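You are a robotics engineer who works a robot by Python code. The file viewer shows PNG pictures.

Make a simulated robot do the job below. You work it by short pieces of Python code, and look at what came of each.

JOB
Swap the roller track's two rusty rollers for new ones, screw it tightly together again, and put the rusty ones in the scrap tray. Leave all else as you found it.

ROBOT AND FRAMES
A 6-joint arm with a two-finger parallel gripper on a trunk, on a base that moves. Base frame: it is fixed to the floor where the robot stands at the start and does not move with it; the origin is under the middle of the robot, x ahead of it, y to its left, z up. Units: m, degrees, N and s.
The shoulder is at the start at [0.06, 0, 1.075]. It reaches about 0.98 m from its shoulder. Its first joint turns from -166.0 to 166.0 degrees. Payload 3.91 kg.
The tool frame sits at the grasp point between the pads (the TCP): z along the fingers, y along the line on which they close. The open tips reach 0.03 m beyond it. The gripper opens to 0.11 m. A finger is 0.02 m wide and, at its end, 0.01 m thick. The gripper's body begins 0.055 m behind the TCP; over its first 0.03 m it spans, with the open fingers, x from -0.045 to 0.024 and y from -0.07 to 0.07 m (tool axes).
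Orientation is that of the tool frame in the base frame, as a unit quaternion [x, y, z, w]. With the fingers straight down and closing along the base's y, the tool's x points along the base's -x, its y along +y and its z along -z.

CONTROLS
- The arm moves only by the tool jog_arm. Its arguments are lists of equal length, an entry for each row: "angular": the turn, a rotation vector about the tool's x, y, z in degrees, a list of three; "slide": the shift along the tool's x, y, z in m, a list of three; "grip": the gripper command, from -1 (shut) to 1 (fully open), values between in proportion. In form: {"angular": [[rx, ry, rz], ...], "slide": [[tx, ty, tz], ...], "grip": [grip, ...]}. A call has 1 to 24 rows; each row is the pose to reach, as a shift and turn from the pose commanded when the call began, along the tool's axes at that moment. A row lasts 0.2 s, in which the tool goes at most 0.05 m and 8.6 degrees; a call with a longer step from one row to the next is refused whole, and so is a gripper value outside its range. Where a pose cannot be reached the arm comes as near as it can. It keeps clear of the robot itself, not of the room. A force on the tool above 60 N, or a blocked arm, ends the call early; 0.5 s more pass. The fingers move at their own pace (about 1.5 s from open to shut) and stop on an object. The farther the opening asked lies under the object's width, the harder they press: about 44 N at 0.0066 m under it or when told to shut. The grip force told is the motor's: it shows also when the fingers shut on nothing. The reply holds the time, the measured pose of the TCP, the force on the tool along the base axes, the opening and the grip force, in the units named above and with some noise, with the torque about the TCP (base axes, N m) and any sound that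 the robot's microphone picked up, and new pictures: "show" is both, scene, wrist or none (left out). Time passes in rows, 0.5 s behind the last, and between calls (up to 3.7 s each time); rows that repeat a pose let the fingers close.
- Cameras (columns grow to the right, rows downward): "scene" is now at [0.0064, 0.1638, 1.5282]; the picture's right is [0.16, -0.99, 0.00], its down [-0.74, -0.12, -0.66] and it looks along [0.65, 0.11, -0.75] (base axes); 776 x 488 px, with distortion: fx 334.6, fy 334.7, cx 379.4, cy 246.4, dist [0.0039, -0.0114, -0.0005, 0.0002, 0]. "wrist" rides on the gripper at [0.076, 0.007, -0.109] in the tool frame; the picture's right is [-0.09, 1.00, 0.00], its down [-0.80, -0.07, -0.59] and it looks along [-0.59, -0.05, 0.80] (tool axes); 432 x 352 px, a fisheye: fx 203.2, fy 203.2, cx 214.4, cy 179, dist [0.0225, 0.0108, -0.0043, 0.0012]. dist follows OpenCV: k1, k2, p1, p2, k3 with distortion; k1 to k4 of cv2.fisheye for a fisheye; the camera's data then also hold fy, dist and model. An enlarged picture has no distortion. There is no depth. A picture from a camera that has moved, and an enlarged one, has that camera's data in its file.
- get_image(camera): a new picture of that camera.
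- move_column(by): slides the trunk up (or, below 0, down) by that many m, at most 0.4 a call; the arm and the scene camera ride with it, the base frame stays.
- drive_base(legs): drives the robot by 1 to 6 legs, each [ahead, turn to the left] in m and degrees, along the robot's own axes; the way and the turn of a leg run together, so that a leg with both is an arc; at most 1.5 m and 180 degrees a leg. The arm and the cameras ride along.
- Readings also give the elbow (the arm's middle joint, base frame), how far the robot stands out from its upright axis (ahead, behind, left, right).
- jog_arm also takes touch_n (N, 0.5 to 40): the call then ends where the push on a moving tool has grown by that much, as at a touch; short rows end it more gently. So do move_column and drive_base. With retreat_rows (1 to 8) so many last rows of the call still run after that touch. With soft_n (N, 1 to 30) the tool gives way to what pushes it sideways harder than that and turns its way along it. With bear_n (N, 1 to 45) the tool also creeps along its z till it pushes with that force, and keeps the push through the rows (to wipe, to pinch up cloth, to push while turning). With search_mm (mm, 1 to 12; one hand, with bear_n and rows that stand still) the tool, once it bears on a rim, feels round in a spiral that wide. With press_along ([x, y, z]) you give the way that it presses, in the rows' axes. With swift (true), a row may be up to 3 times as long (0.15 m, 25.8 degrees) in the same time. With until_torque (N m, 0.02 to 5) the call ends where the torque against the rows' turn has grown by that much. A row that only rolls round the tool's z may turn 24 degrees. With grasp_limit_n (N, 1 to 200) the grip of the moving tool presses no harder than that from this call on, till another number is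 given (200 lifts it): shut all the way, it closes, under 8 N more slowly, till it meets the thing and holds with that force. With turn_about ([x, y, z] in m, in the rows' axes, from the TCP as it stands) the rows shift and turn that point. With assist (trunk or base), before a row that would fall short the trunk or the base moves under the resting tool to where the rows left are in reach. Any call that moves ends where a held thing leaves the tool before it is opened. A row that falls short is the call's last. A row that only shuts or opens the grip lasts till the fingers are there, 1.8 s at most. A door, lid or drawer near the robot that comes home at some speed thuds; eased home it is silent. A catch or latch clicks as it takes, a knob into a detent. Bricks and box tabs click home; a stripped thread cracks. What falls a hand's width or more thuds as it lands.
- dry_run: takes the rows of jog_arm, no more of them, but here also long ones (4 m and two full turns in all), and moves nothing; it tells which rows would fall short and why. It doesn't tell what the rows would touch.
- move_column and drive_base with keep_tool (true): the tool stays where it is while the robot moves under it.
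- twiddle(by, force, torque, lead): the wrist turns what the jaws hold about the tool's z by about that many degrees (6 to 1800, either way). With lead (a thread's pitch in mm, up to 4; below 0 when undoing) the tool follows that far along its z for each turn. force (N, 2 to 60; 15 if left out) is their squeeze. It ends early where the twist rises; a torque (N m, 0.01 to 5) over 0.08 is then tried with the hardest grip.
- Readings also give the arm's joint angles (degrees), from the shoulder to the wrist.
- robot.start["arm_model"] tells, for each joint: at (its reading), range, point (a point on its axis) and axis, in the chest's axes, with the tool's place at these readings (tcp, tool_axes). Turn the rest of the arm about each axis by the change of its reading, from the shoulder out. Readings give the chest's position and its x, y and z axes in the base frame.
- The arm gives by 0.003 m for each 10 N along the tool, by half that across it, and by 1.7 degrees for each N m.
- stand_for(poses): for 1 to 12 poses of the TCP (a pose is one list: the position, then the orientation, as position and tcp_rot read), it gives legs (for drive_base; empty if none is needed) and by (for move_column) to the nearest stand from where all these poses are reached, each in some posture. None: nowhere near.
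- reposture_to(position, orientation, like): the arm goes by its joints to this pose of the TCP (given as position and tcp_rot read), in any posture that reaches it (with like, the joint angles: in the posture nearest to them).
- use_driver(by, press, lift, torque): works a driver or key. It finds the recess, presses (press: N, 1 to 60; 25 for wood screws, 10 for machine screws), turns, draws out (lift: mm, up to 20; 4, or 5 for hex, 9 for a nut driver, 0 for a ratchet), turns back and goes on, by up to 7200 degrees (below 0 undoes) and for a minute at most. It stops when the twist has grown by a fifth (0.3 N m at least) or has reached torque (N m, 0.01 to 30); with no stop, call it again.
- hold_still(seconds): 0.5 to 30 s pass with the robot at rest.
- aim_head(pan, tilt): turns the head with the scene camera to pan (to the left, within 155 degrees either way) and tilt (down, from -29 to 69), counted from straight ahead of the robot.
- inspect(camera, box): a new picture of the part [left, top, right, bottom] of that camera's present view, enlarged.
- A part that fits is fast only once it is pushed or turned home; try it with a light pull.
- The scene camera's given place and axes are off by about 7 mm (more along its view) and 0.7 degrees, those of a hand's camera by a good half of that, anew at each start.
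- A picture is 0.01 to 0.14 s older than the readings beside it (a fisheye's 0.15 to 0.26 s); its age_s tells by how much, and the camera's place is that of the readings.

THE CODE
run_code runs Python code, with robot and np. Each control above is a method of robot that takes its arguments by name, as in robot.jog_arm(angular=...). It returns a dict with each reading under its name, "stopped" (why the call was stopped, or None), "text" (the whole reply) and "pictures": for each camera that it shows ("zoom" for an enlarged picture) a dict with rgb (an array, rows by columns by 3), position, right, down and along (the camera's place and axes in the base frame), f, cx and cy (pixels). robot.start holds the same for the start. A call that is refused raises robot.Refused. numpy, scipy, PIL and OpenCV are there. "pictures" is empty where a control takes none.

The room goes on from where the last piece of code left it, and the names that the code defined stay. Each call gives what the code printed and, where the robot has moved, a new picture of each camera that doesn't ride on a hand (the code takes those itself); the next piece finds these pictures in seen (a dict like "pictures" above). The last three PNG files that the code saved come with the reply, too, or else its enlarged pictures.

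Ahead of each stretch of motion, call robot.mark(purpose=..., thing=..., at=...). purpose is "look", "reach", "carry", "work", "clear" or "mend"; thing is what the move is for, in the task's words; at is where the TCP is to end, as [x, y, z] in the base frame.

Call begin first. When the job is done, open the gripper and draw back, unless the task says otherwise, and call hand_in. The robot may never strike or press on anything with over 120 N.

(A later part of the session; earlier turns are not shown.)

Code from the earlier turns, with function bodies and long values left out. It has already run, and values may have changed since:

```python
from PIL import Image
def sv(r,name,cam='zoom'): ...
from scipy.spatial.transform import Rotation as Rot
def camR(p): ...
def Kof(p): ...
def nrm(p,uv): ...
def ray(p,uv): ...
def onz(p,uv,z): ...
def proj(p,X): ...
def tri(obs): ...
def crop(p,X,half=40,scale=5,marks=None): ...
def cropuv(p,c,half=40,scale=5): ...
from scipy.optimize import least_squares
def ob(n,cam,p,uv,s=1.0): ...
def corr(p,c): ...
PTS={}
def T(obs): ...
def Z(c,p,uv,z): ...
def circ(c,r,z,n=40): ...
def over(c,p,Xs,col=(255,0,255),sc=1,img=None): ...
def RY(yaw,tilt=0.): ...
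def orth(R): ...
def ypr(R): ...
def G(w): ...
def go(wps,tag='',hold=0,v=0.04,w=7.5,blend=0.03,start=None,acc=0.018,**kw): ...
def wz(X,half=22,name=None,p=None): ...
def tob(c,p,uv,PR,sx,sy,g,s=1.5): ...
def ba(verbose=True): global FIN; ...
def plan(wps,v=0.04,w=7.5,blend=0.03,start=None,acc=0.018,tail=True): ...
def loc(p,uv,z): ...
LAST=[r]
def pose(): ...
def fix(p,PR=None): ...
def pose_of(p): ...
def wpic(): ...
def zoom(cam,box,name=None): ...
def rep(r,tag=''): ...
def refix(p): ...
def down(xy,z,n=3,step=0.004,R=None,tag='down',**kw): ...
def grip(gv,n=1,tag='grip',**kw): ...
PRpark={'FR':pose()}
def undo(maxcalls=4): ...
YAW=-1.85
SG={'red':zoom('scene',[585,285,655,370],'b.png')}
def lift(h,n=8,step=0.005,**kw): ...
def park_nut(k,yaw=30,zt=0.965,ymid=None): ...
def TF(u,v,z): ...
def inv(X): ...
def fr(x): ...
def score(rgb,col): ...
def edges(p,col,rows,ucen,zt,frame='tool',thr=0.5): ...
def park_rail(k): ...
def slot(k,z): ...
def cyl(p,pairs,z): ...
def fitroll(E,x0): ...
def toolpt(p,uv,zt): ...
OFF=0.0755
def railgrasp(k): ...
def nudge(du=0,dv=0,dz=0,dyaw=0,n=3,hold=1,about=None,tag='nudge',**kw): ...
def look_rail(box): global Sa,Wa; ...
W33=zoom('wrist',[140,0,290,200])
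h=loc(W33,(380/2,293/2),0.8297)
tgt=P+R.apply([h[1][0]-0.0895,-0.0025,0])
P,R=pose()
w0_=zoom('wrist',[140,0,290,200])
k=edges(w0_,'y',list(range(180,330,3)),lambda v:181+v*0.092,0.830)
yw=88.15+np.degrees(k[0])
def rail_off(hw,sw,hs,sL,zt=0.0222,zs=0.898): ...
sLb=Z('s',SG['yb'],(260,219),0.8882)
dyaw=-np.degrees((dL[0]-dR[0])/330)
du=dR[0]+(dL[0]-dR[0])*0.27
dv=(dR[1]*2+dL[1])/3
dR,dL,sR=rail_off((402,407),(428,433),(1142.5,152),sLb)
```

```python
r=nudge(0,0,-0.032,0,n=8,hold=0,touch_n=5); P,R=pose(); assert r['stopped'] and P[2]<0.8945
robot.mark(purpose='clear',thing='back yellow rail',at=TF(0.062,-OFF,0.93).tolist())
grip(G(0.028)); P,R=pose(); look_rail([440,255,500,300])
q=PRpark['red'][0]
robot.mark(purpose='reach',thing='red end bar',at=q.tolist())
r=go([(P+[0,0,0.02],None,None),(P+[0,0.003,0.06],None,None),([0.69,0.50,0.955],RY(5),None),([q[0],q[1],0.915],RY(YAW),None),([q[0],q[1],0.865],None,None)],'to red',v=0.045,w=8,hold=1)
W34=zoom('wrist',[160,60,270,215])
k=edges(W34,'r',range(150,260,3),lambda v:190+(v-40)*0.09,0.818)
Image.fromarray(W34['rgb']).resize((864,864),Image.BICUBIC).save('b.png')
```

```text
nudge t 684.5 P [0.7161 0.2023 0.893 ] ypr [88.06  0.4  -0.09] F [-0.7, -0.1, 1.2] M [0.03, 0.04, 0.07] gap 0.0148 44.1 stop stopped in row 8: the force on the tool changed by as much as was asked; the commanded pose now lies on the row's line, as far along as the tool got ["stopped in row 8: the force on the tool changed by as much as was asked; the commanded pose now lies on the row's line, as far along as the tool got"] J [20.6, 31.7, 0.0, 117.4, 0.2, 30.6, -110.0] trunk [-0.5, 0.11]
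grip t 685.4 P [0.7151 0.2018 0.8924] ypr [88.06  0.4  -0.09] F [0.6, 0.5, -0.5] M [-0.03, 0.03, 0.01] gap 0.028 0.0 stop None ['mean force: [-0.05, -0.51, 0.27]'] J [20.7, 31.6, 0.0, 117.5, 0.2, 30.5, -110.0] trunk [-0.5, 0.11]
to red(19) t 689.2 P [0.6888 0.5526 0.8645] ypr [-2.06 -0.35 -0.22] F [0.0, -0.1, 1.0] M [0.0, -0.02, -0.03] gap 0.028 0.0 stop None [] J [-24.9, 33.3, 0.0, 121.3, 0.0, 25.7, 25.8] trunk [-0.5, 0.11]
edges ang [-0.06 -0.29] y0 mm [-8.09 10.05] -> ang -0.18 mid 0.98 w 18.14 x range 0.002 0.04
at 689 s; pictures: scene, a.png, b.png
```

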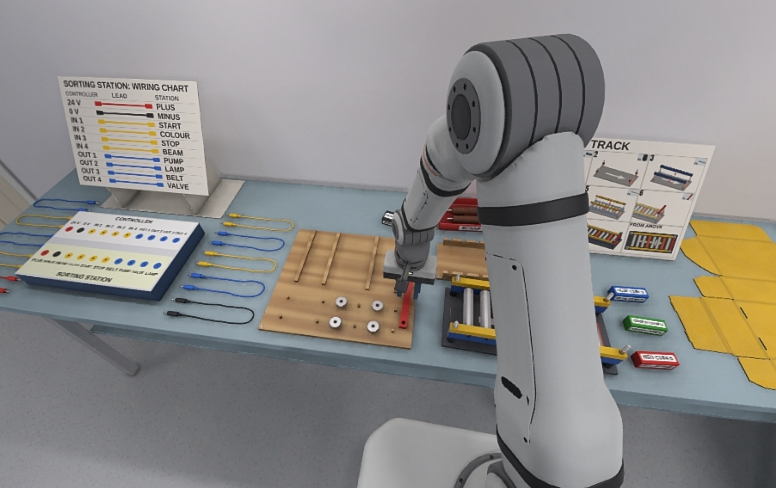

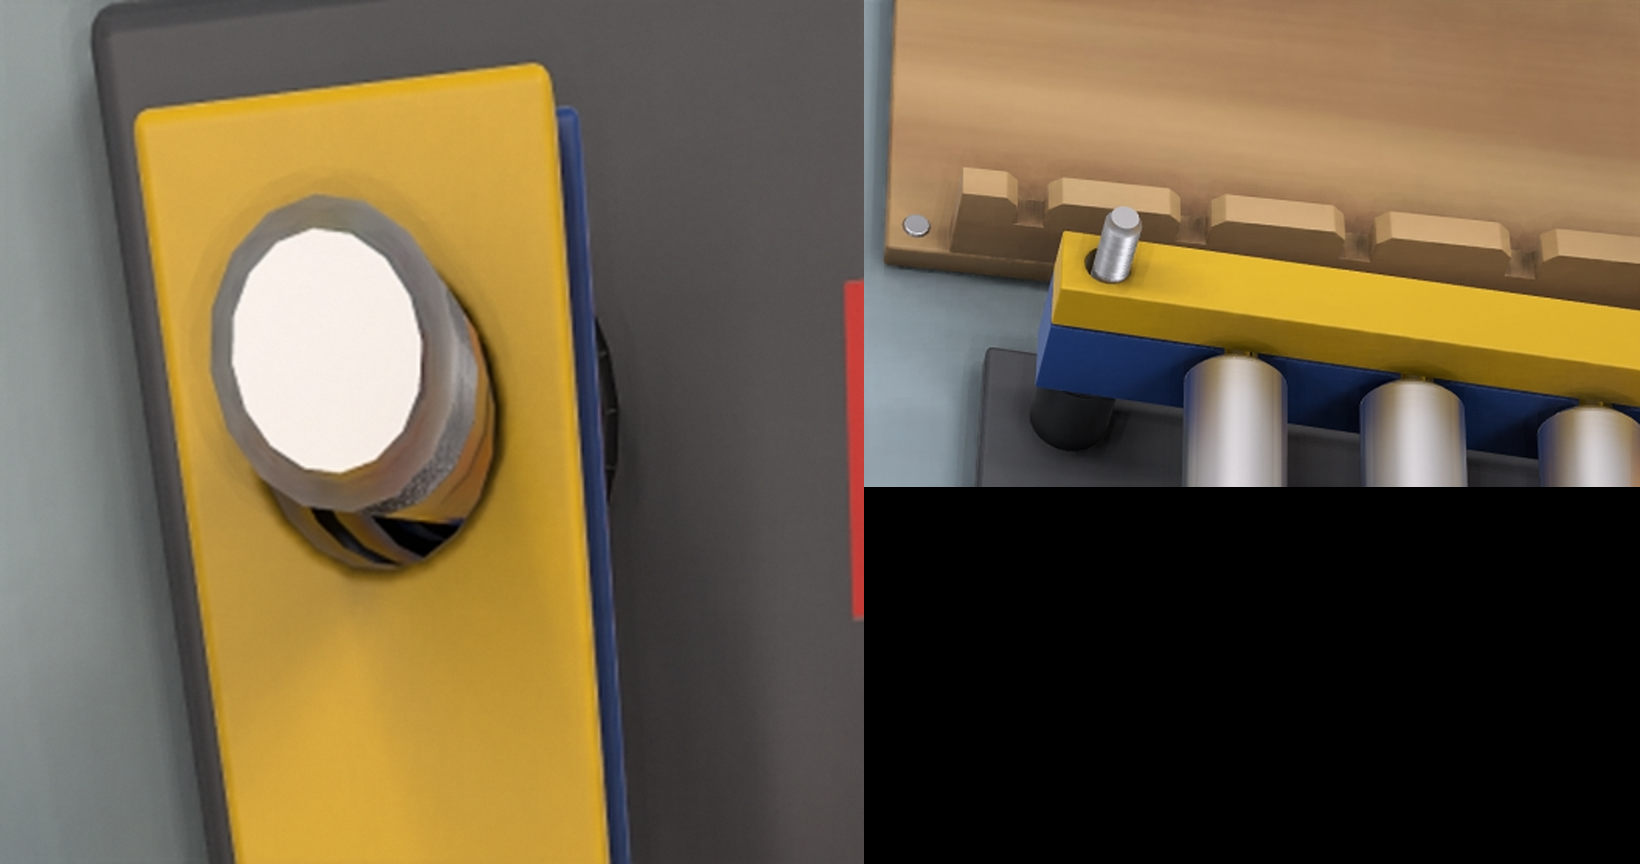

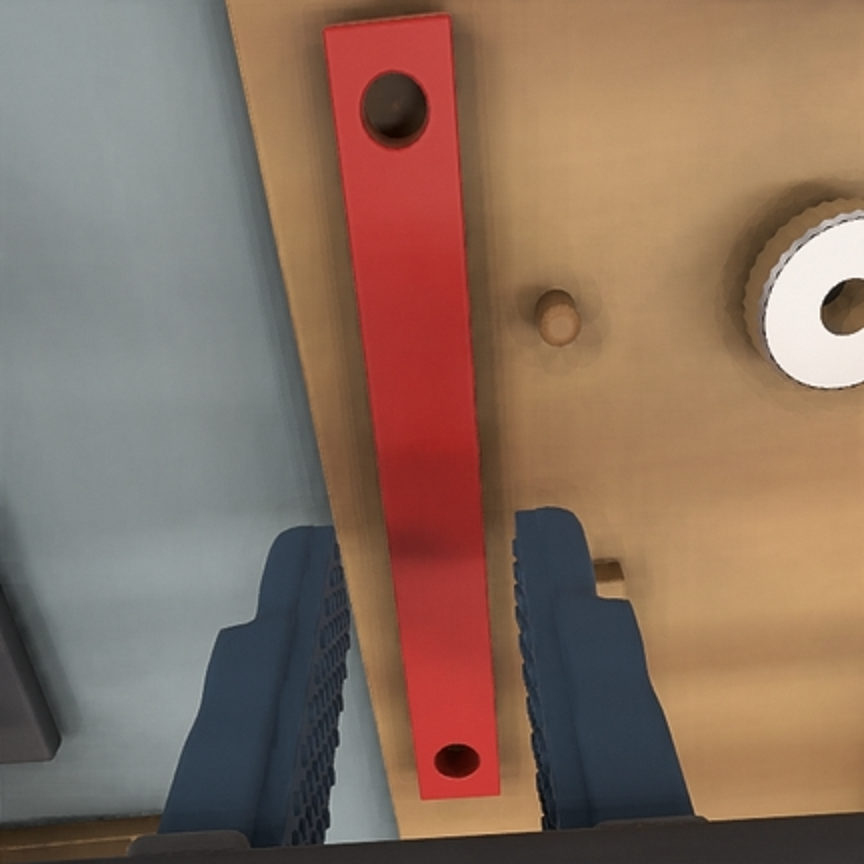

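```python
P,R=pose(); h1=loc(W34,(394/2,110/2),0.818); h2=loc(W34,(457/2,761/2),0.818); print(h1,h2,np.linalg.norm(h1[0]-h2[0]))
tgt=(h1[0]+h2[0])/2; tgt[2]=0.8407; tgt[0]=h1[0][0]+0.0625
r=go([(tgt,RY(YAW),None)],'at red',acc=0.012)
grip(-1,grasp_limit_n=35); assert 0.0155<LAST[0]['finger_gap']<0.019
P,R=pose(); RB=TF(0,-0.1649,0.0)
robot.mark(purpose='carry',thing='red end bar',at=[RB[0],RB[1],0.902])
r=go([(P+[0,0,0.02],None,None),(P+[0,-0.005,0.12],None,None),([RB[0],RB[1]+0.015,0.965],RY(YAW),None),([RB[0],RB[1],0.936],None,None)],'to right studs',v=0.042,hold=1)
def look_red():
    global Wa,Sa,Wb
    Wa=zoom('wrist',[185,58,230,103]); Wb=zoom('wrist',[160,60,270,215]); Sa=zoom('scene',[585,285,655,370])
    Image.fromarray(np.hstack([Wa['rgb'],Wb['rgb']])).resize((1728,864),Image.BICUBIC).save('a.png'); Image.fromarray(np.hstack([Sa['rgb'],SG['red_up']['rgb']])).save('b.png')
look_red()
```

```text
(array([0.6234, 0.5555, 0.818 ]), array([0.0652, 0.0007, 0.0469])) (array([0.7458, 0.5517, 0.818 ]), array([-0.0572,  0.0014,  0.0462])) 0.12246013912357796
at red(4) t 690.5 P [0.6841 0.5557 0.8405] ypr [-1.95  0.23  0.11] F [0.2, 0.1, -0.4] M [0.03, 0.0, -0.01] gap 0.028 0.1 stop None [] J [-25.4, 36.3, 0.0, 121.9, -0.4, 21.7, 26.6] trunk [-0.5, 0.11]
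grip t 691.5 P [0.6841 0.5548 0.8399] ypr [-1.6   0.01  0.46] F [0.2, -0.1, 0.1] M [0.02, 0.01, 0.02] gap 0.0167 30.0 stop None ['mean force: [0.11, -0.05, 0.19]'] J [-25.1, 36.2, 0.0, 122.1, 1.0, 21.4, 24.6] trunk [-0.5, 0.11]
to right studs(19) t 695.4 P [0.6505 0.1142 0.9393] ypr [-1.95  0.34 -0.23] F [-0.2, 0.0, -0.9] M [-0.01, -0.05, -0.01] gap 0.0167 30.5 stop None [] J [34.2, 24.8, 0.0, 119.5, 0.0, 35.3, -33.4] trunk [-0.5, 0.11]
at 695 s; pictures: scene, a.png, b.png
```

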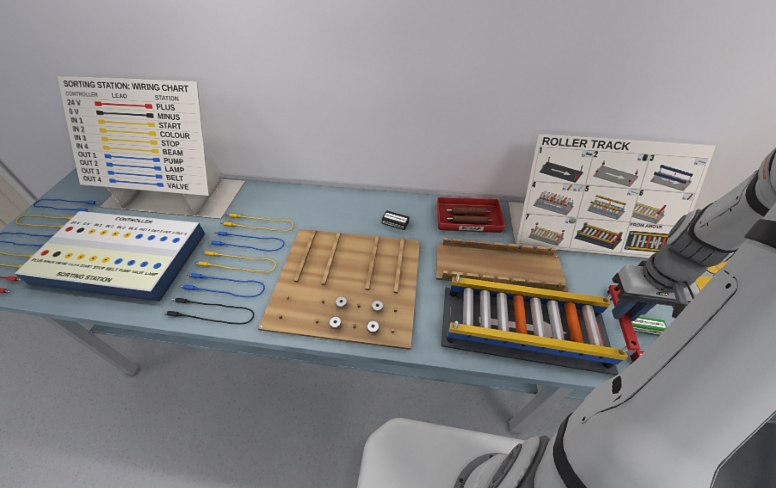

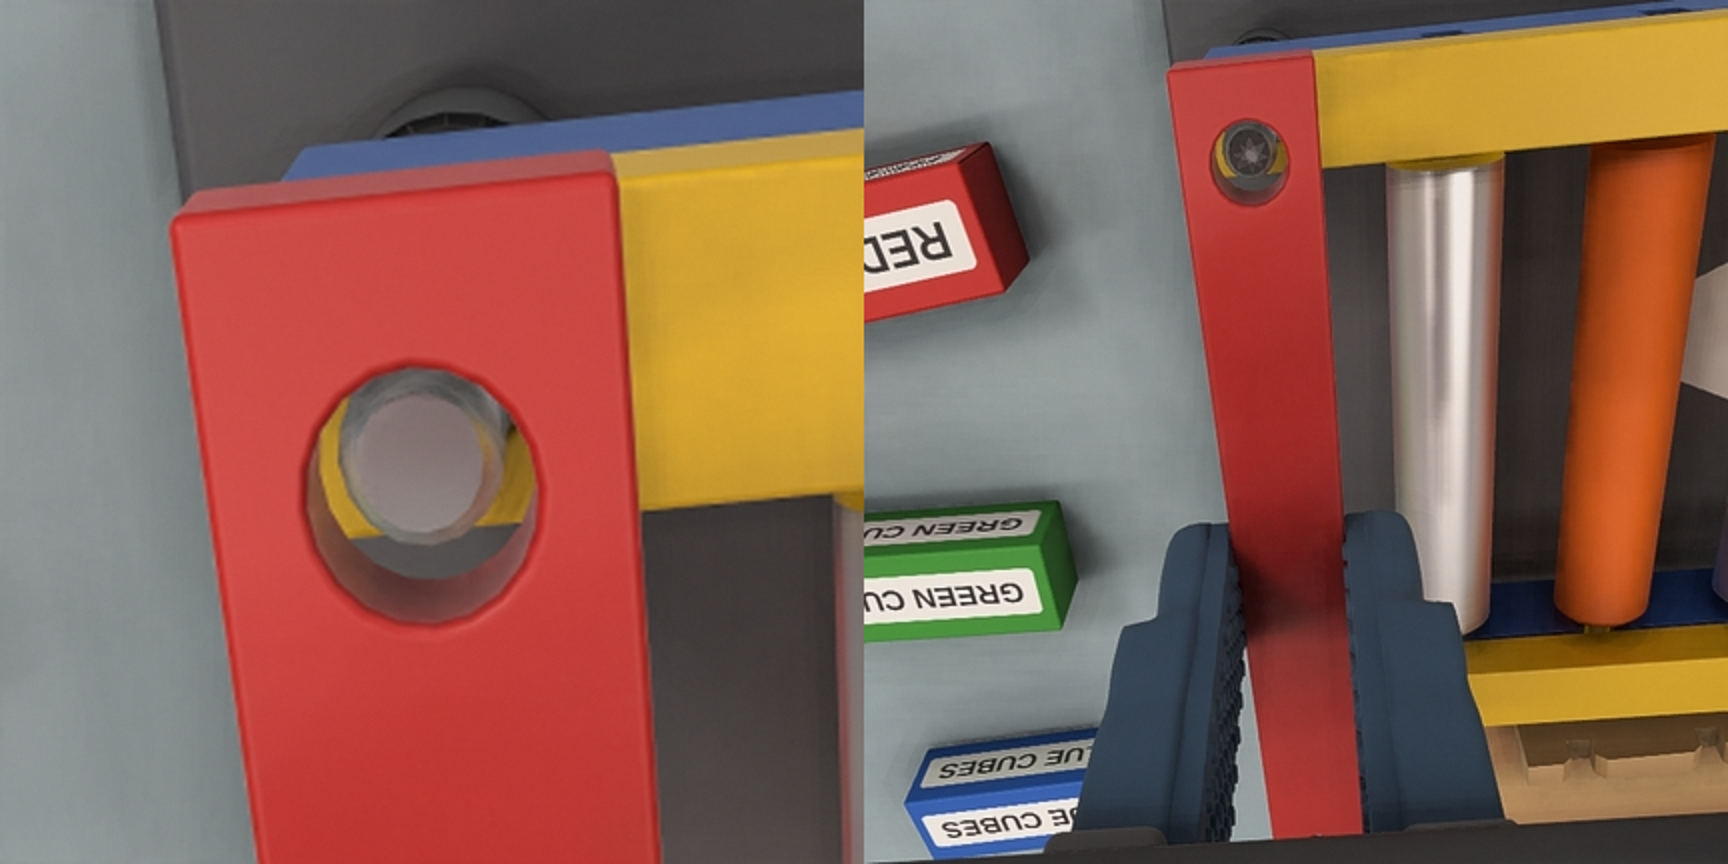

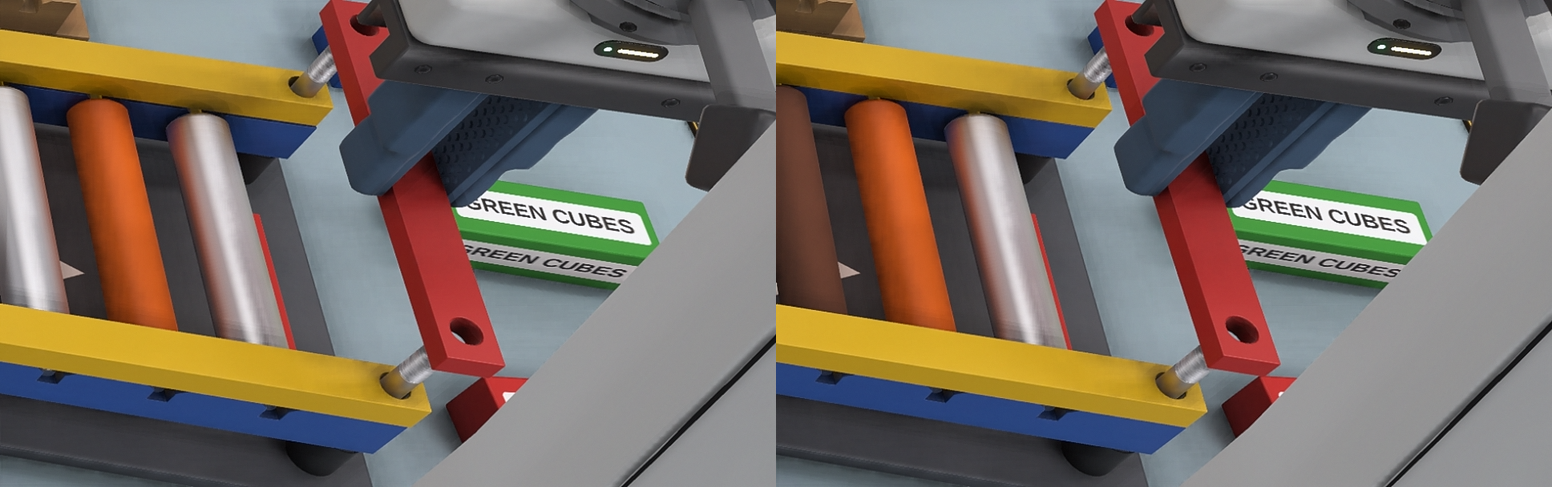

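```python
P,R=pose(); hR=P+R.apply(toolpt(Wa,(424/2,494/2),0.022)); sR=loc(Wa,(419/2,462/2),0.898)[0]; d=(inv(sR)-inv(hR)); print(d*1e3)
assert np.abs(d[:2]).max()<0.002
r=nudge(d[0]*0.7,d[1]*0.7,-0.042,0,n=11,hold=0,touch_n=5)
look_red()
```

```text
[  1.9264  -1.1429 -18.919 ]
nudge t 698.2 P [0.6516 0.1123 0.902 ] ypr [-1.95  0.34 -0.23] F [0.1, -0.6, 0.6] M [0.0, 0.03, -0.02] gap 0.0167 30.4 stop stopped in row 11: the force on the tool changed by as much as was asked; the commanded pose now lies on the row's line, as far along as the tool got ["stopped in row 11: the force on the tool changed by as much as was asked; the commanded pose now lies on the row's line, as far along as the tool got"] J [34.3, 29.2, 0.0, 119.9, 0.0, 30.5, -33.5] trunk [-0.5, 0.11]
at 698 s; pictures: scene, a.png, b.png
```

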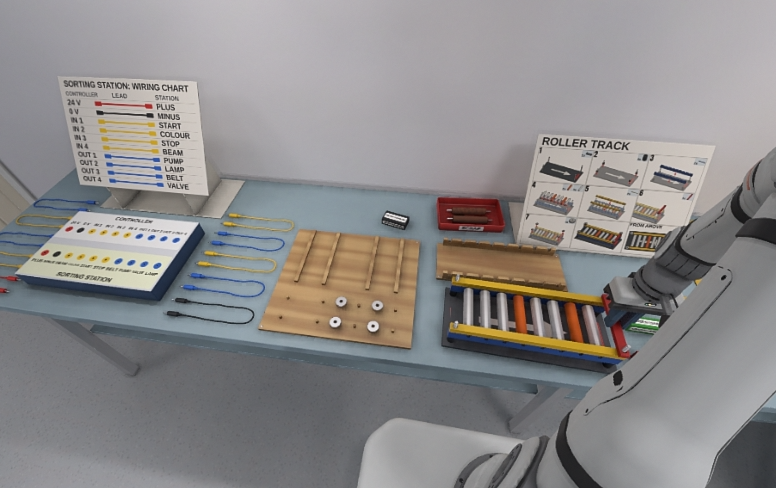

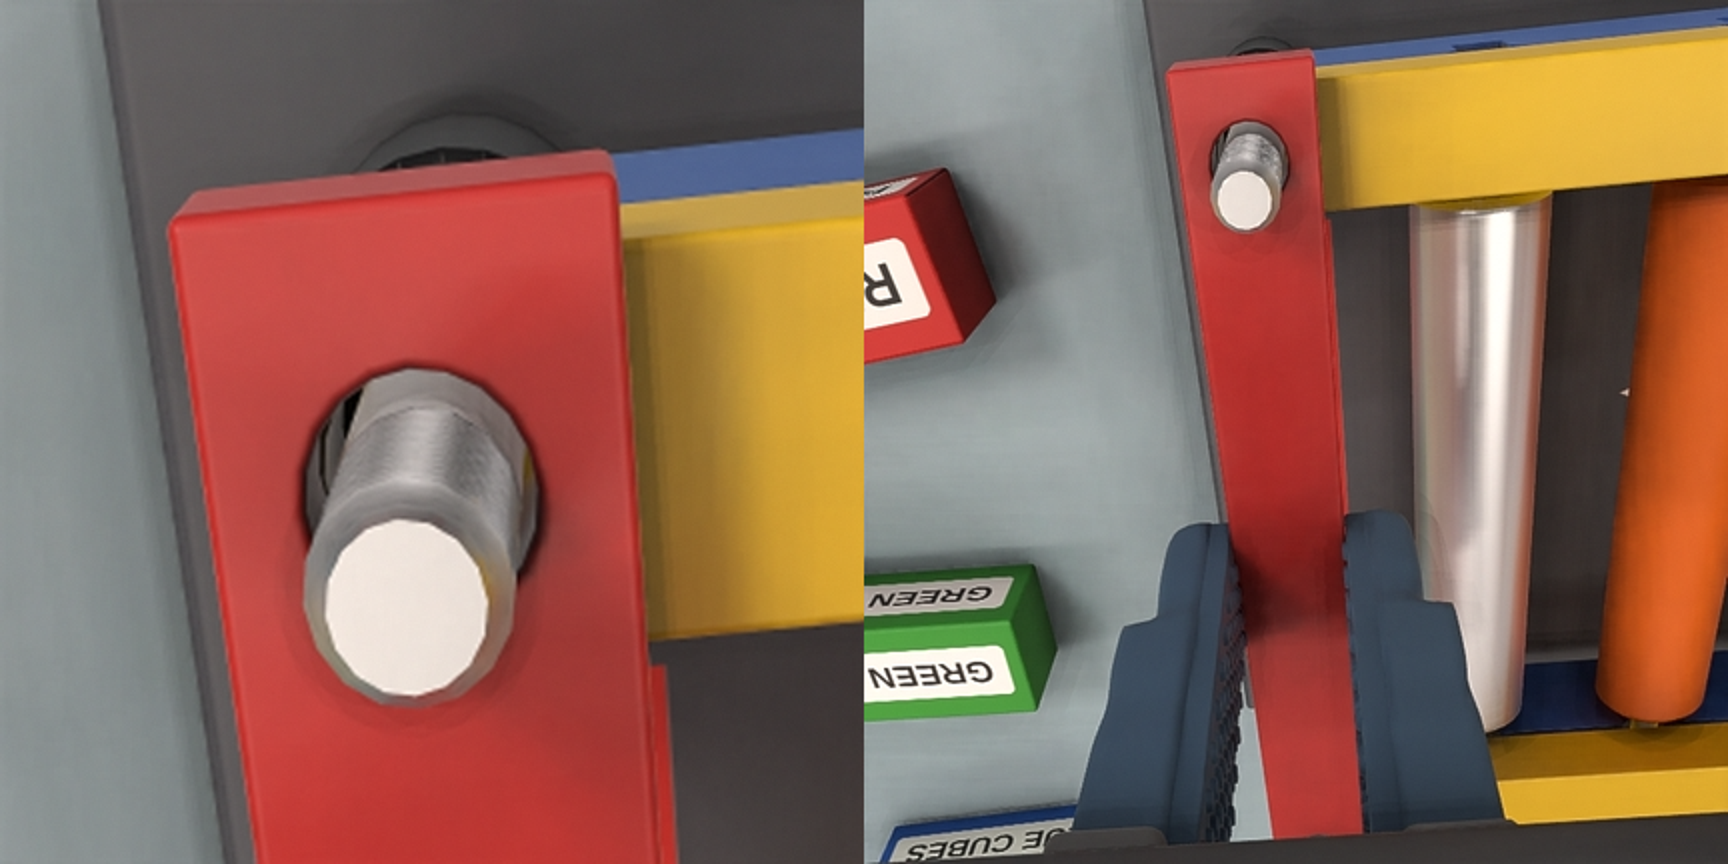

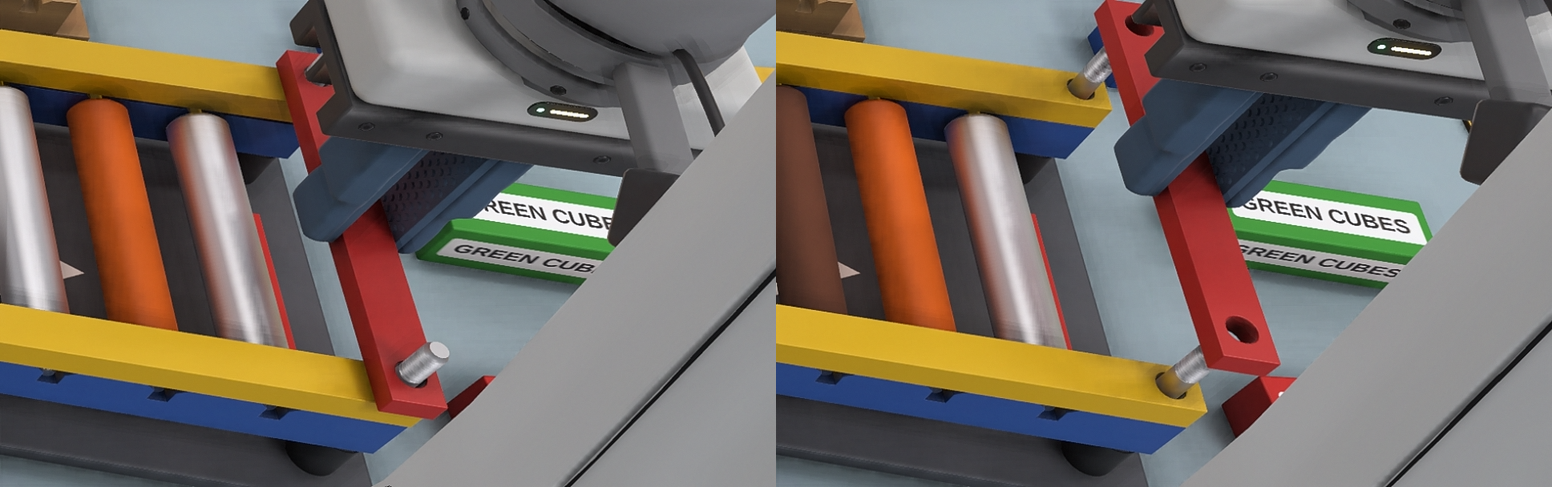

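```python
robot.mark(purpose='clear',thing='red end bar',at=[RB[0],RB[1],0.95])
grip(G(0.030)); P,R=pose()
def to_nut(k,yaw,zt=0.955):
    P,R=pose(); q=PRpark[k][0]
    y0=ypr(R)[0]
    robot.mark(purpose='reach',thing='thumb nut',at=[q[0],q[1],0.840])
    mid=np.r_[q[0]+(P[0]-q[0])*0.25,q[1]-(q[1]-P[1])*0.25,zt-0.005]
    go([(P+[0,0,0.02],None,None),(np.r_[P[:2],zt],None,G(0.042)),(mid,RY(y0+(yaw-y0)*0.75),None),([q[0],q[1],0.90],RY(yaw),None),([q[0],q[1],0.863],None,None)],'to nut '+k,v=0.045,w=8,hold=1)
    return wz(np.r_[q[:2],0.8195],28)
Wn=to_nut('FR',30)
def shownut(k):
    q=PRpark[k][0]; Image.fromarray(over('w',Wn,circ(q,0.0127,0.8195,24),sc=2)).save('a.png')
shownut('FR')
```

```text
grip t 698.8 P [0.6518 0.1136 0.9008] ypr [-1.95  0.34 -0.23] F [-0.4, -0.1, -0.8] M [0.03, -0.02, -0.01] gap 0.03 0.0 stop None ['mean force: [0.05, 0.05, 0.54]'] J [34.2, 29.2, 0.0, 120.0, 0.0, 30.4, -33.4] trunk [-0.5, 0.11]
to nut FR(21) t 703.1 P [0.6014 0.7112 0.8649] ypr [29.8  -0.28  0.16] F [-0.8, 0.4, -0.2] M [-0.01, 0.03, 0.0] gap 0.0419 0.1 stop None [] J [-47.6, 34.9, 0.0, 117.7, 0.8, 27.5, 16.1] trunk [-0.5, 0.11]
at 703 s; pictures: scene, a.png
```

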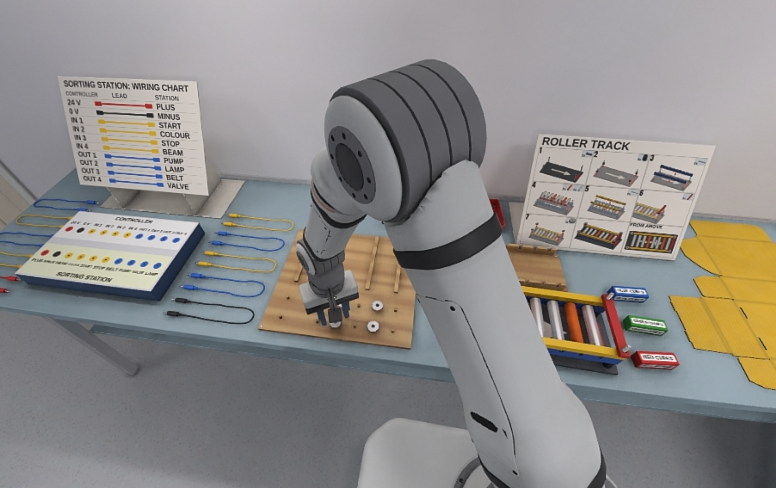

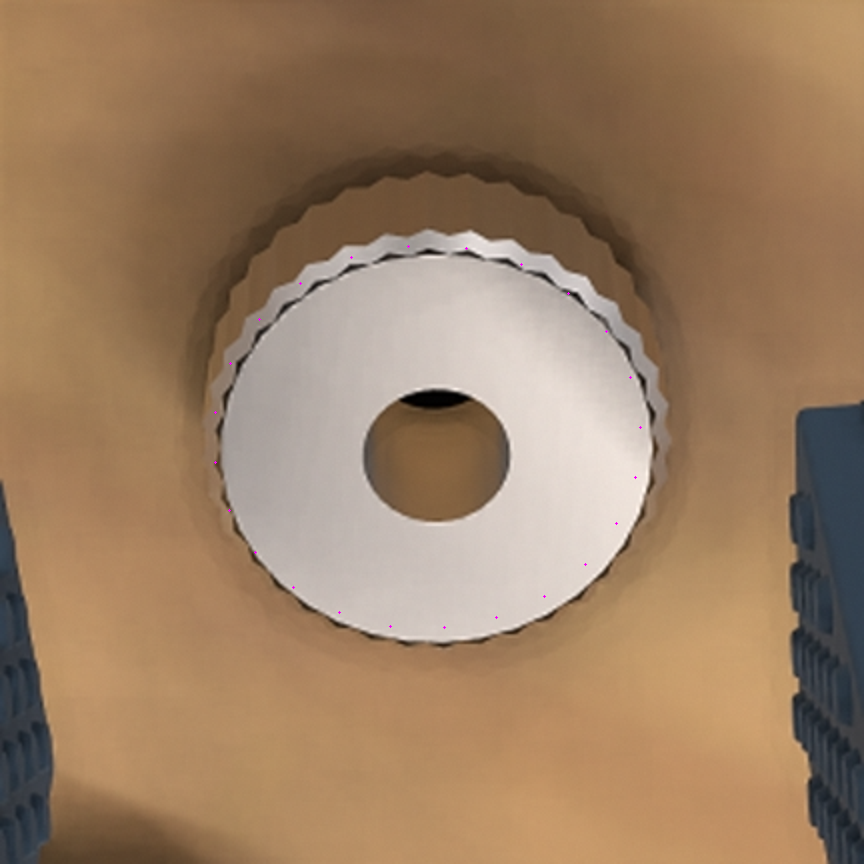

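```python
NB=[170,110,260,200]
def pick_nut(k,uv,yaw_s,hover=0.030):
    global Wn2,Ws
    P,R=pose(); X,l=loc(Wn,(uv[0]/2-.25,uv[1]/2-.25),0.8195); print('nut',X,l)
    y0=ypr(R)[0]
    go([(np.r_[X[:2],0.8402],RY(y0),G(0.037))],'at nut',acc=0.012)
    grip(-1,grasp_limit_n=20); assert 0.025<LAST[0]['finger_gap']<0.029
    P,R=pose(); S=PTS[k]; zg=P[2]-0.8195
    robot.mark(purpose='carry',thing='thumb nut',at=(S+[0,0,0.022]).tolist())
    zh=S[2]+0.0325+hover
    mid=np.r_[P[0]+(S[0]-P[0])*0.85,P[1]+(S[1]-P[1])*0.85,zh+0.012]
    go([(P+[0,0,0.02],None,None),(np.r_[P[0],P[1]-0.01,zh-0.005],None,None),(mid,RY(yaw_s),None),(np.r_[S[:2],zh],None,None)],'to stud '+k,v=0.045,w=8,hold=1)
    Ws=zoom('wrist',[180,112,250,182])
    Image.fromarray(over('w',Ws,circ(S,0.003,S[2],12),sc=2)).save('a.png')
    return zg
zg=pick_nut('FR',(437,455),60); print(zg)
```

```text
nut [0.6001 0.7128 0.8195] [0.0002 0.0018 0.0454]
at nut(4) t 704.2 P [0.5991 0.7139 0.8399] ypr [29.77  0.33  0.09] F [-0.5, 0.3, 0.1] M [-0.01, 0.02, -0.03] gap 0.0375 0.1 stop None [] J [-48.2, 37.9, 0.0, 117.8, -0.5, 24.1, 17.8] trunk [-0.5, 0.11]
grip t 705.4 P [0.5994 0.714  0.8403] ypr [29.77  0.33  0.09] F [1.2, -0.6, 0.1] M [0.01, 0.01, 0.0] gap 0.0269 17.0 stop None ['mean force: [0.06, -0.14, 0.42]'] J [-48.2, 37.9, 0.0, 117.8, -0.4, 24.2, 17.7] trunk [-0.5, 0.11]
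to stud FR(21) t 709.7 P [0.591  0.116  0.9637] ypr [60.1  -0.32 -0.58] F [0.1, 0.2, -1.1] M [-0.02, 0.01, -0.02] gap 0.0269 17.3 stop None [] J [38.7, 17.2, 0.0, 127.0, -0.8, 35.7, -99.3] trunk [-0.5, 0.11]
0.02080000000000004
at 710 s; pictures: scene, a.png
```

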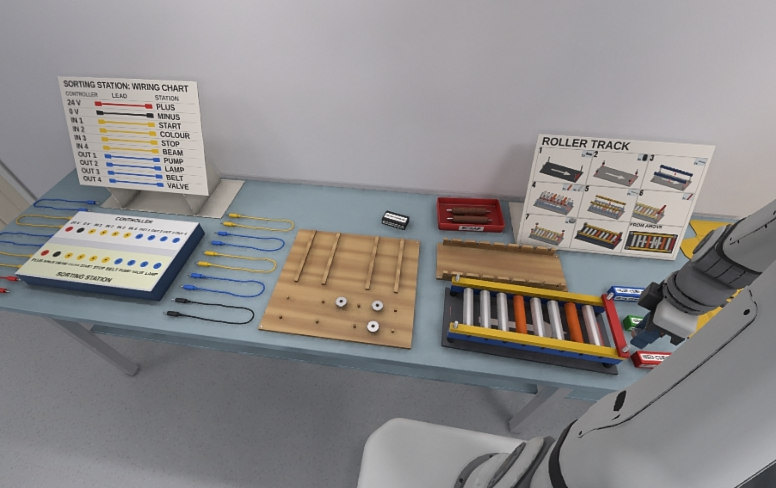

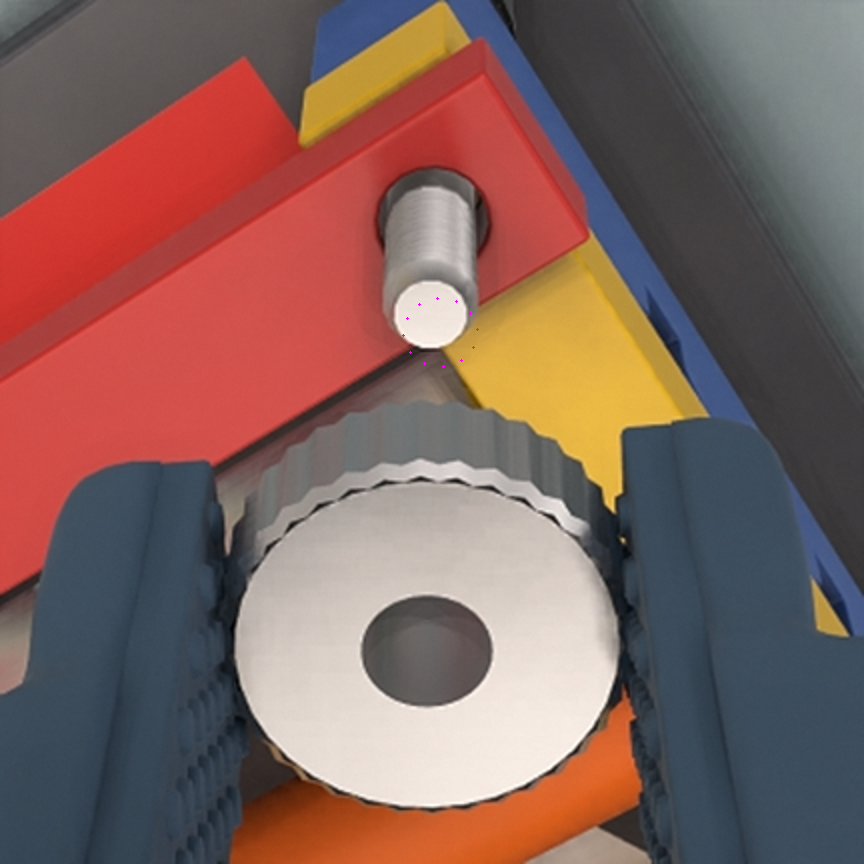

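```python
def put_nut(k,suv,nuv,zg):
    global Wp
    P,R=pose(); S=PTS[k]
    X=loc(Ws,(suv[0]/2-.25,suv[1]/2-.25),S[2])[0]; nt=toolpt(Ws,(nuv[0]/2-.25,nuv[1]/2-.25),zg); nb=nt+[0,0,0.012]
    Rv=RY(ypr(R)[0]); Rt=R*Rot.from_rotvec((R.inv()*Rv).as_rotvec()*0.6)
    T_=X-Rt.apply(nb); print('stud',X,'PTS',S,'nut tool',nt,'shift',(T_-P)*1e3)
    # down to 3 mm over the tip, then on by touch
    z1=T_[2]+0.004; z2=T_[2]-0.016
    zs=list(np.linspace(P[2],z1,6)[1:])+list(np.linspace(z1,z2,8)[1:]); rv=np.degrees((R.inv()*Rt).as_rotvec())
    sl=[];an=[]
    for i,z in enumerate(zs):
        f=min(1,(i+1)/3); sl.append(R.inv().apply(np.r_[(T_[:2]-P[:2])*f,z-P[2]]).tolist()); an.append((rv*f).tolist())
    r=robot.jog_arm(slide=sl,angular=an,grip=[-1]*len(sl),touch_n=4); P2,_=rep(r,'put')
    print('sunk past tip mm',(T_[2]-P2[2])*1e3)
    Wp=zoom('wrist',[180,112,250,182]); Image.fromarray(over('w',Wp,circ(S,0.003,S[2],12),sc=2)).save('a.png')
    return (T_[2]-P2[2])
put_nut('FR',(431,314),(427,651),zg)
zoom('scene',[600,315,680,380],'b.png');
```

```text
stud [0.5889 0.1136 0.8979] PTS [0.5892 0.1154 0.8979] nut tool [-0.0012  0.      0.0208] shift [ -2.6698  -3.3402 -33.0294]
put t 712.0 P [0.5889 0.1124 0.9299] ypr [60.    0.14  0.21] F [0.0, 0.3, 1.7] M [-0.01, -0.01, 0.0] gap 0.0269 17.1 stop stopped in row 8: the force on the tool changed by as much as was asked; the commanded pose now lies on the row's line, as far along as the tool got ["stopped in row 8: the force on the tool changed by as much as was asked; the commanded pose now lies on the row's line, as far along as the tool got"] J [39.7, 21.2, 0.0, 127.8, 0.5, 31.0, -101.4] trunk [-0.5, 0.11]
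sunk past tip mm 0.7706350575876764
at 712 s; pictures: scene, a.png, b.png
```

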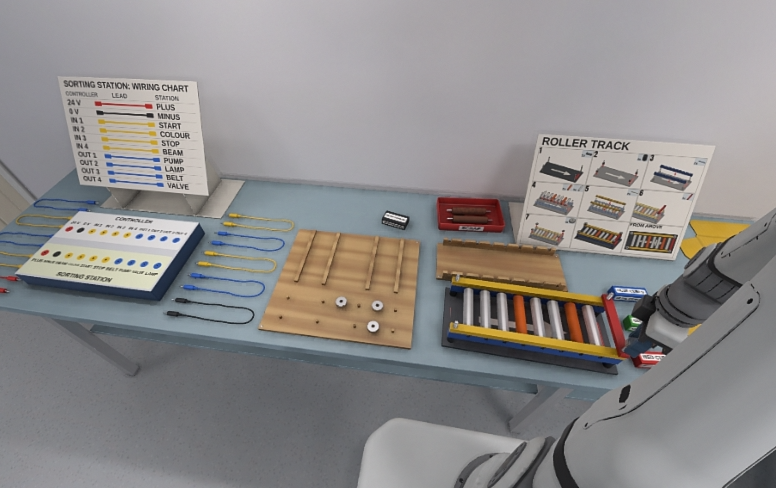

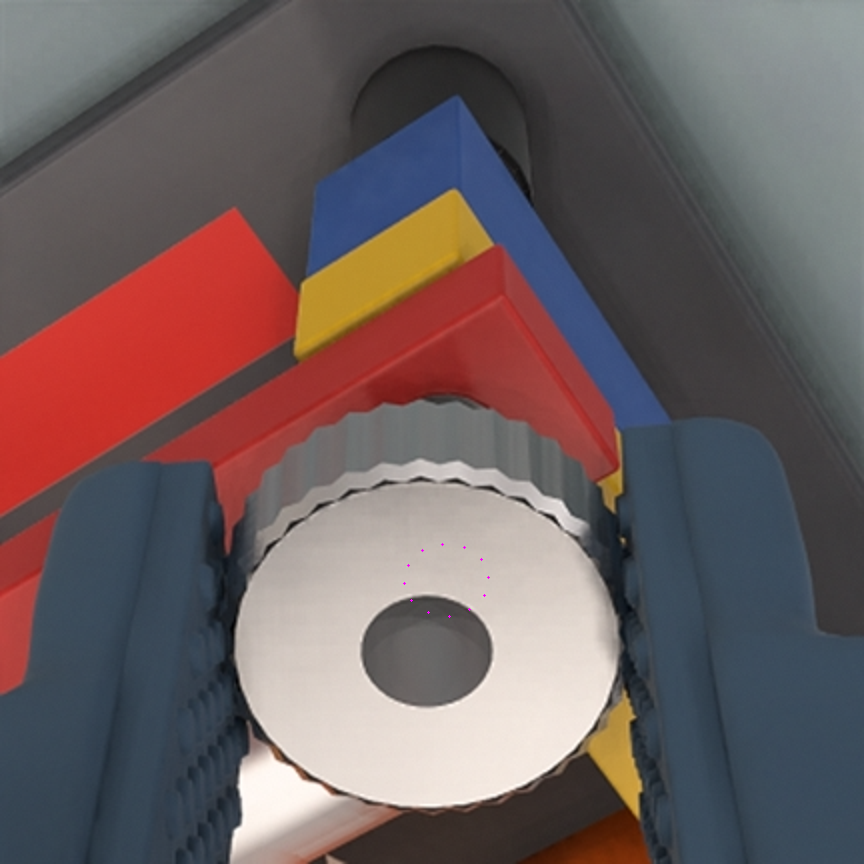

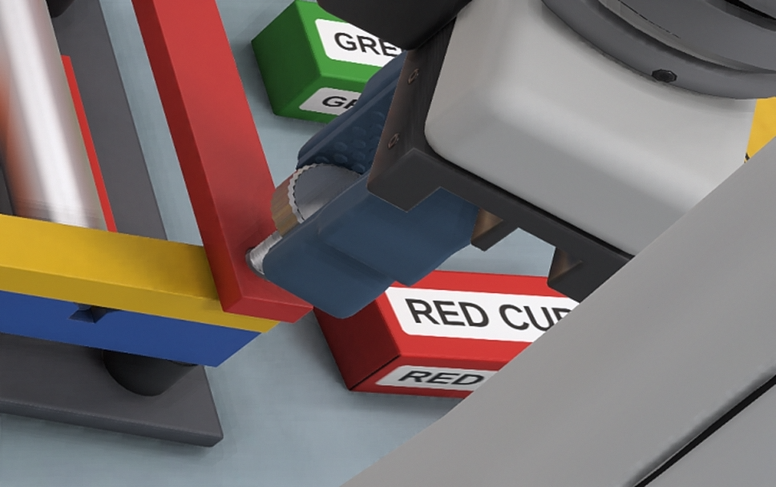

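```python
def L2(p,uv,z): return loc(p,(uv[0]/2-.25,uv[1]/2-.25),z)[0]
P,R=pose(); Xs=L2(Ws,(431,314),0.8979); nb=P+R.apply(toolpt(Wp,(427/2-.25,651/2-.25),zg)+[0,0,0.012])
for a,b,z in [((484,70),(502,295),0.88),((588,240),(617,468),0.88),((300,147),(296,358),0.87),((245,58),(234,208),0.8085)]:
    d=L2(Wp,b,z)-L2(Ws,a,z); s=Xs+d; print(d*1e3,'stud now',s,'offset base',(s-nb)*1e3,'tool',R.inv().apply(s-nb)*1e3)
```

```text
[0.6605 1.8798 0.    ] stud now [0.5895 0.1155 0.8979] offset base [-0.075   1.8717  0.7941] tool [-1.587   1.0005 -0.7873]
[0.4639 1.2935 0.    ] stud now [0.5893 0.1149 0.8979] offset base [-0.2716  1.2854  0.7941] tool [-0.9809  0.8776 -0.79  ]
[0.2405 1.666  0.    ] stud now [0.5891 0.1153 0.8979] offset base [-0.495   1.6578  0.7941] tool [-1.1918  1.2573 -0.7891]
[0.7683 2.081  0.    ] stud now [0.5896 0.1157 0.8979] offset base [0.0328 2.0728 0.7941] tool [-1.8151  1.0077 -0.7863]
at 712 s; pictures: none, as the robot has not moved
```

```python
def reseat(dxy,depth=0.013,n=5):
    global Wp
    P,R=pose(); rows=[np.r_[dxy[0]*.6,dxy[1]*.6,0.0008],np.r_[dxy,0.0008],np.r_[dxy,0.0]]+[np.r_[dxy,-z] for z in np.arange(0.002,depth+1e-4,0.002)]
    r=robot.jog_arm(slide=R.inv().apply(np.array(rows)).tolist(),angular=[[0,0,0]]*len(rows),grip=[-1]*len(rows),touch_n=n); P2,_=rep(r,'reseat'); print('sunk',(P[2]-P2[2])*1e3)
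    Wp=zoom('wrist',[180,112,250,182]); Image.fromarray(Wp['rgb']).resize((864,864),Image.BICUBIC).save('a.png')
robot.mark(purpose='carry',thing='front right thumb nut',at=[0.5887,0.1141,0.92])
reseat(np.array([-0.0002,0.0017]))
zoom('scene',[600,315,680,380],'b.png');
```

```text
reseat t 713.6 P [0.588  0.1137 0.9321] ypr [60.    0.14  0.21] F [-0.4, 0.0, 0.4] M [-0.01, 0.0, 0.01] gap 0.0269 17.2 stop stopped in row 5: the force on the tool changed by as much as was asked; the commanded pose now lies on the row's line, as far along as the tool got ["stopped in row 5: the force on the tool changed by as much as was asked; the commanded pose now lies on the row's line, as far along as the tool got"] J [39.6, 21.0, 0.0, 128.1, 0.6, 30.8, -101.3] trunk [-0.5, 0.11]
sunk -2.2000000000000908
at 714 s; pictures: scene, a.png, b.png
```

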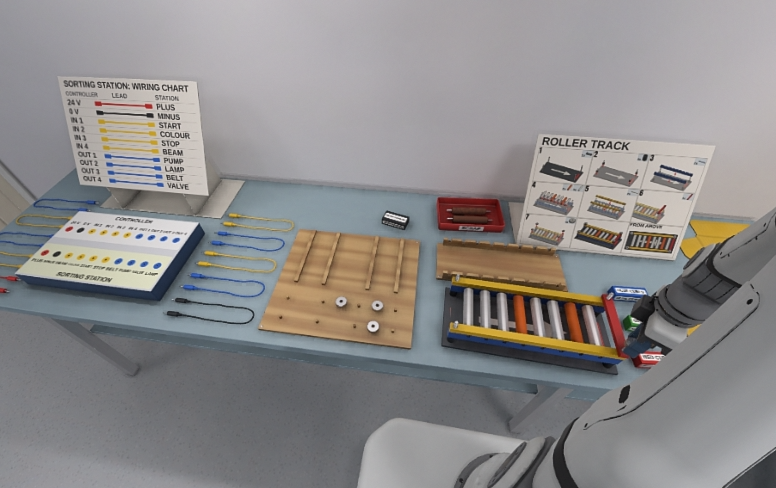

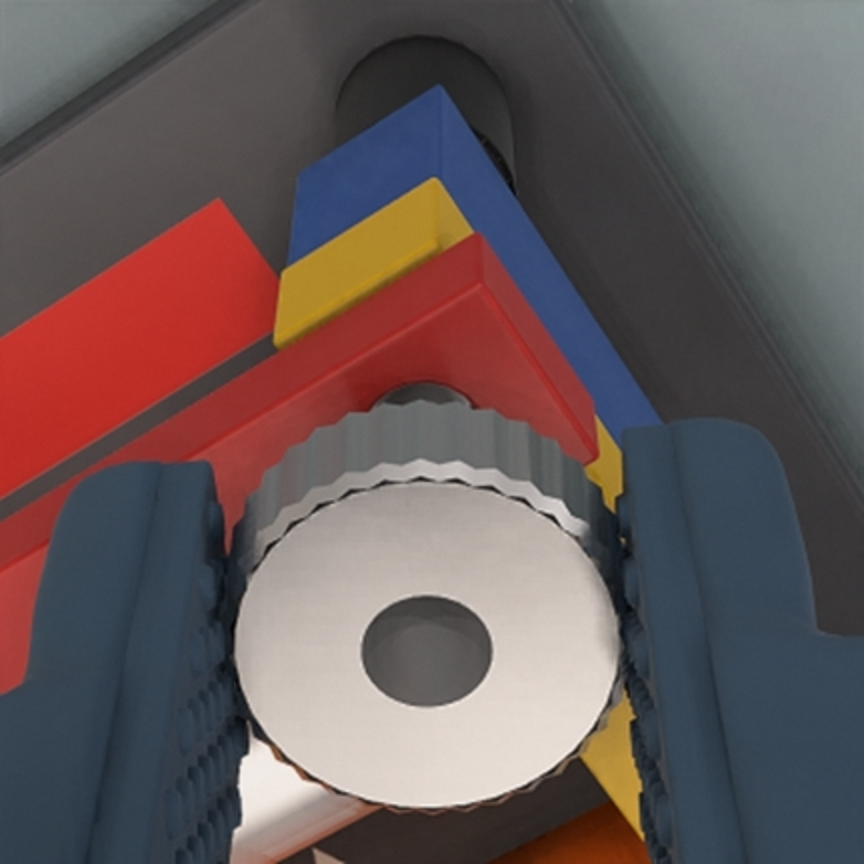

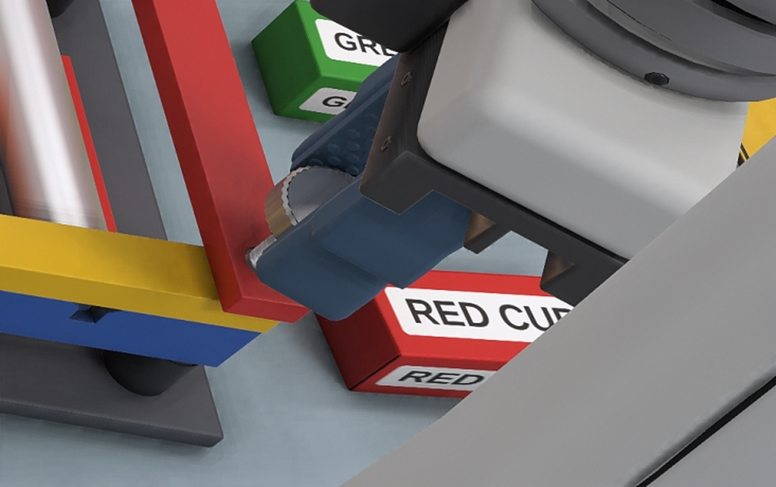

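```python
def relfit(pA,pB,pairs,extra=None):
    Xs_=np.array([L2(pA,a,z) for a,b,z in pairs]); P,R=pB['PR']
    def f(t):
        q=corr(fix(pB,(P+t[:3],Rot.from_rotvec(t[3:])*R)),'w'); return np.r_[((proj(q,Xs_)*2+.5)-np.array([b for a,b,z in pairs])).ravel(),t[3:]/np.radians(0.2)*1.5]
    s=least_squares(f,np.zeros(6),x_scale=1e-3); print('fit',s.x[:3]*1e3,np.degrees(s.x[3:]),s.fun.round(1)); return P+s.x[:3],Rot.from_rotvec(s.x[3:])*R
pairs=[((484,70),(483,284),0.88),((588,240),(597,457),0.88),((300,147),(276,346),0.87),((245,58),(219,198),0.8085),((443,1),(436,178),0.858),((483,38),(479,234),0.87)]
Pf,Rf=relfit(Ws,Wp,pairs)
st=Rf.inv().apply(Xs-Pf); print('stud in tool',st*1e3)
for z in (0.0198,0.0208,0.0218,st[2]-0.012): print(z,toolpt(Wp,(427/2-.25,651/2-.25),z)*1e3, np.linalg.norm(toolpt(Wp,(235/2,648/2),z)-toolpt(Wp,(618/2,645/2),z))*1e3)
print('ref dia',np.linalg.norm(L2(Wn,(221,452),0.8195)-L2(Wn,(652,452),0.8195))*1e3)
```

```text
fit [-1.0355 -2.6824  1.1249] [0.0702 0.135  0.0988] [-1.6 -3.6  0.2  1.2  0.8  2.2  0.7 -1.5 -0.8  2.4  0.9 -0.6  0.5  1.   0.7]
stud in tool [-3.0321 -0.4173 35.3375]
0.0198 [-0.6124  0.087  19.8   ] 25.559151725132548
0.0208 [-1.2498  0.0335 20.8   ] 25.747801562599324
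0.0218 [-1.8873 -0.0199 21.8   ] 25.936451400066094
0.023337521018690608 [-2.8673 -0.1021 23.3375] 26.22650449034383
ref dia 25.702512600856227
at 714 s; pictures: none, as the robot has not moved
```

```python
robot.mark(purpose='work',thing='front right thumb nut',at=[0.589,0.115,0.92])
def feel(mm=3,n=8):
    global Wp
    P,R=pose()
    r=robot.jog_arm(slide=[[0,0,0]]*3,angular=[[0,0,0]]*3,grip=[-1]*3,bear_n=n,search_mm=mm,grasp_limit_n=200); P2,_=rep(r,'feel'); print('moved',(P2-P)*1e3,R.inv().apply(P2-P)*1e3)
    Wp=zoom('wrist',[180,112,250,182]); Image.fromarray(Wp['rgb']).resize((864,864),Image.BICUBIC).save('a.png'); return r
r=feel()
zoom('scene',[600,315,680,380],'b.png');
```

```text
feel t 717.9 P [0.5903 0.1155 0.9176] ypr [60.1  -0.31  0.08] F [-1.2, 0.2, 0.7] M [-0.03, -0.03, -0.02] gap 0.0262 42.3 stop stopped in row 3: it sank and bears again, or is held from two sides; the commanded pose is now the measured one ['mean force: [-0.46, 0.24, 4.9]', 'the tool went since the first touch: [0.002, 0.0015, -0.0138]', 'stopped in row 3: it sank and bears again, or is held from two sides; the commanded pose is now the measured one'] J [39.1, 23.0, 0.0, 128.2, -0.2, 29.1, -100.1] trunk [-0.5, 0.11]
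moved [  2.3   1.8 -14.5] [-2.6441 -1.088  14.5122]
at 718 s; pictures: scene, a.png, b.png
```

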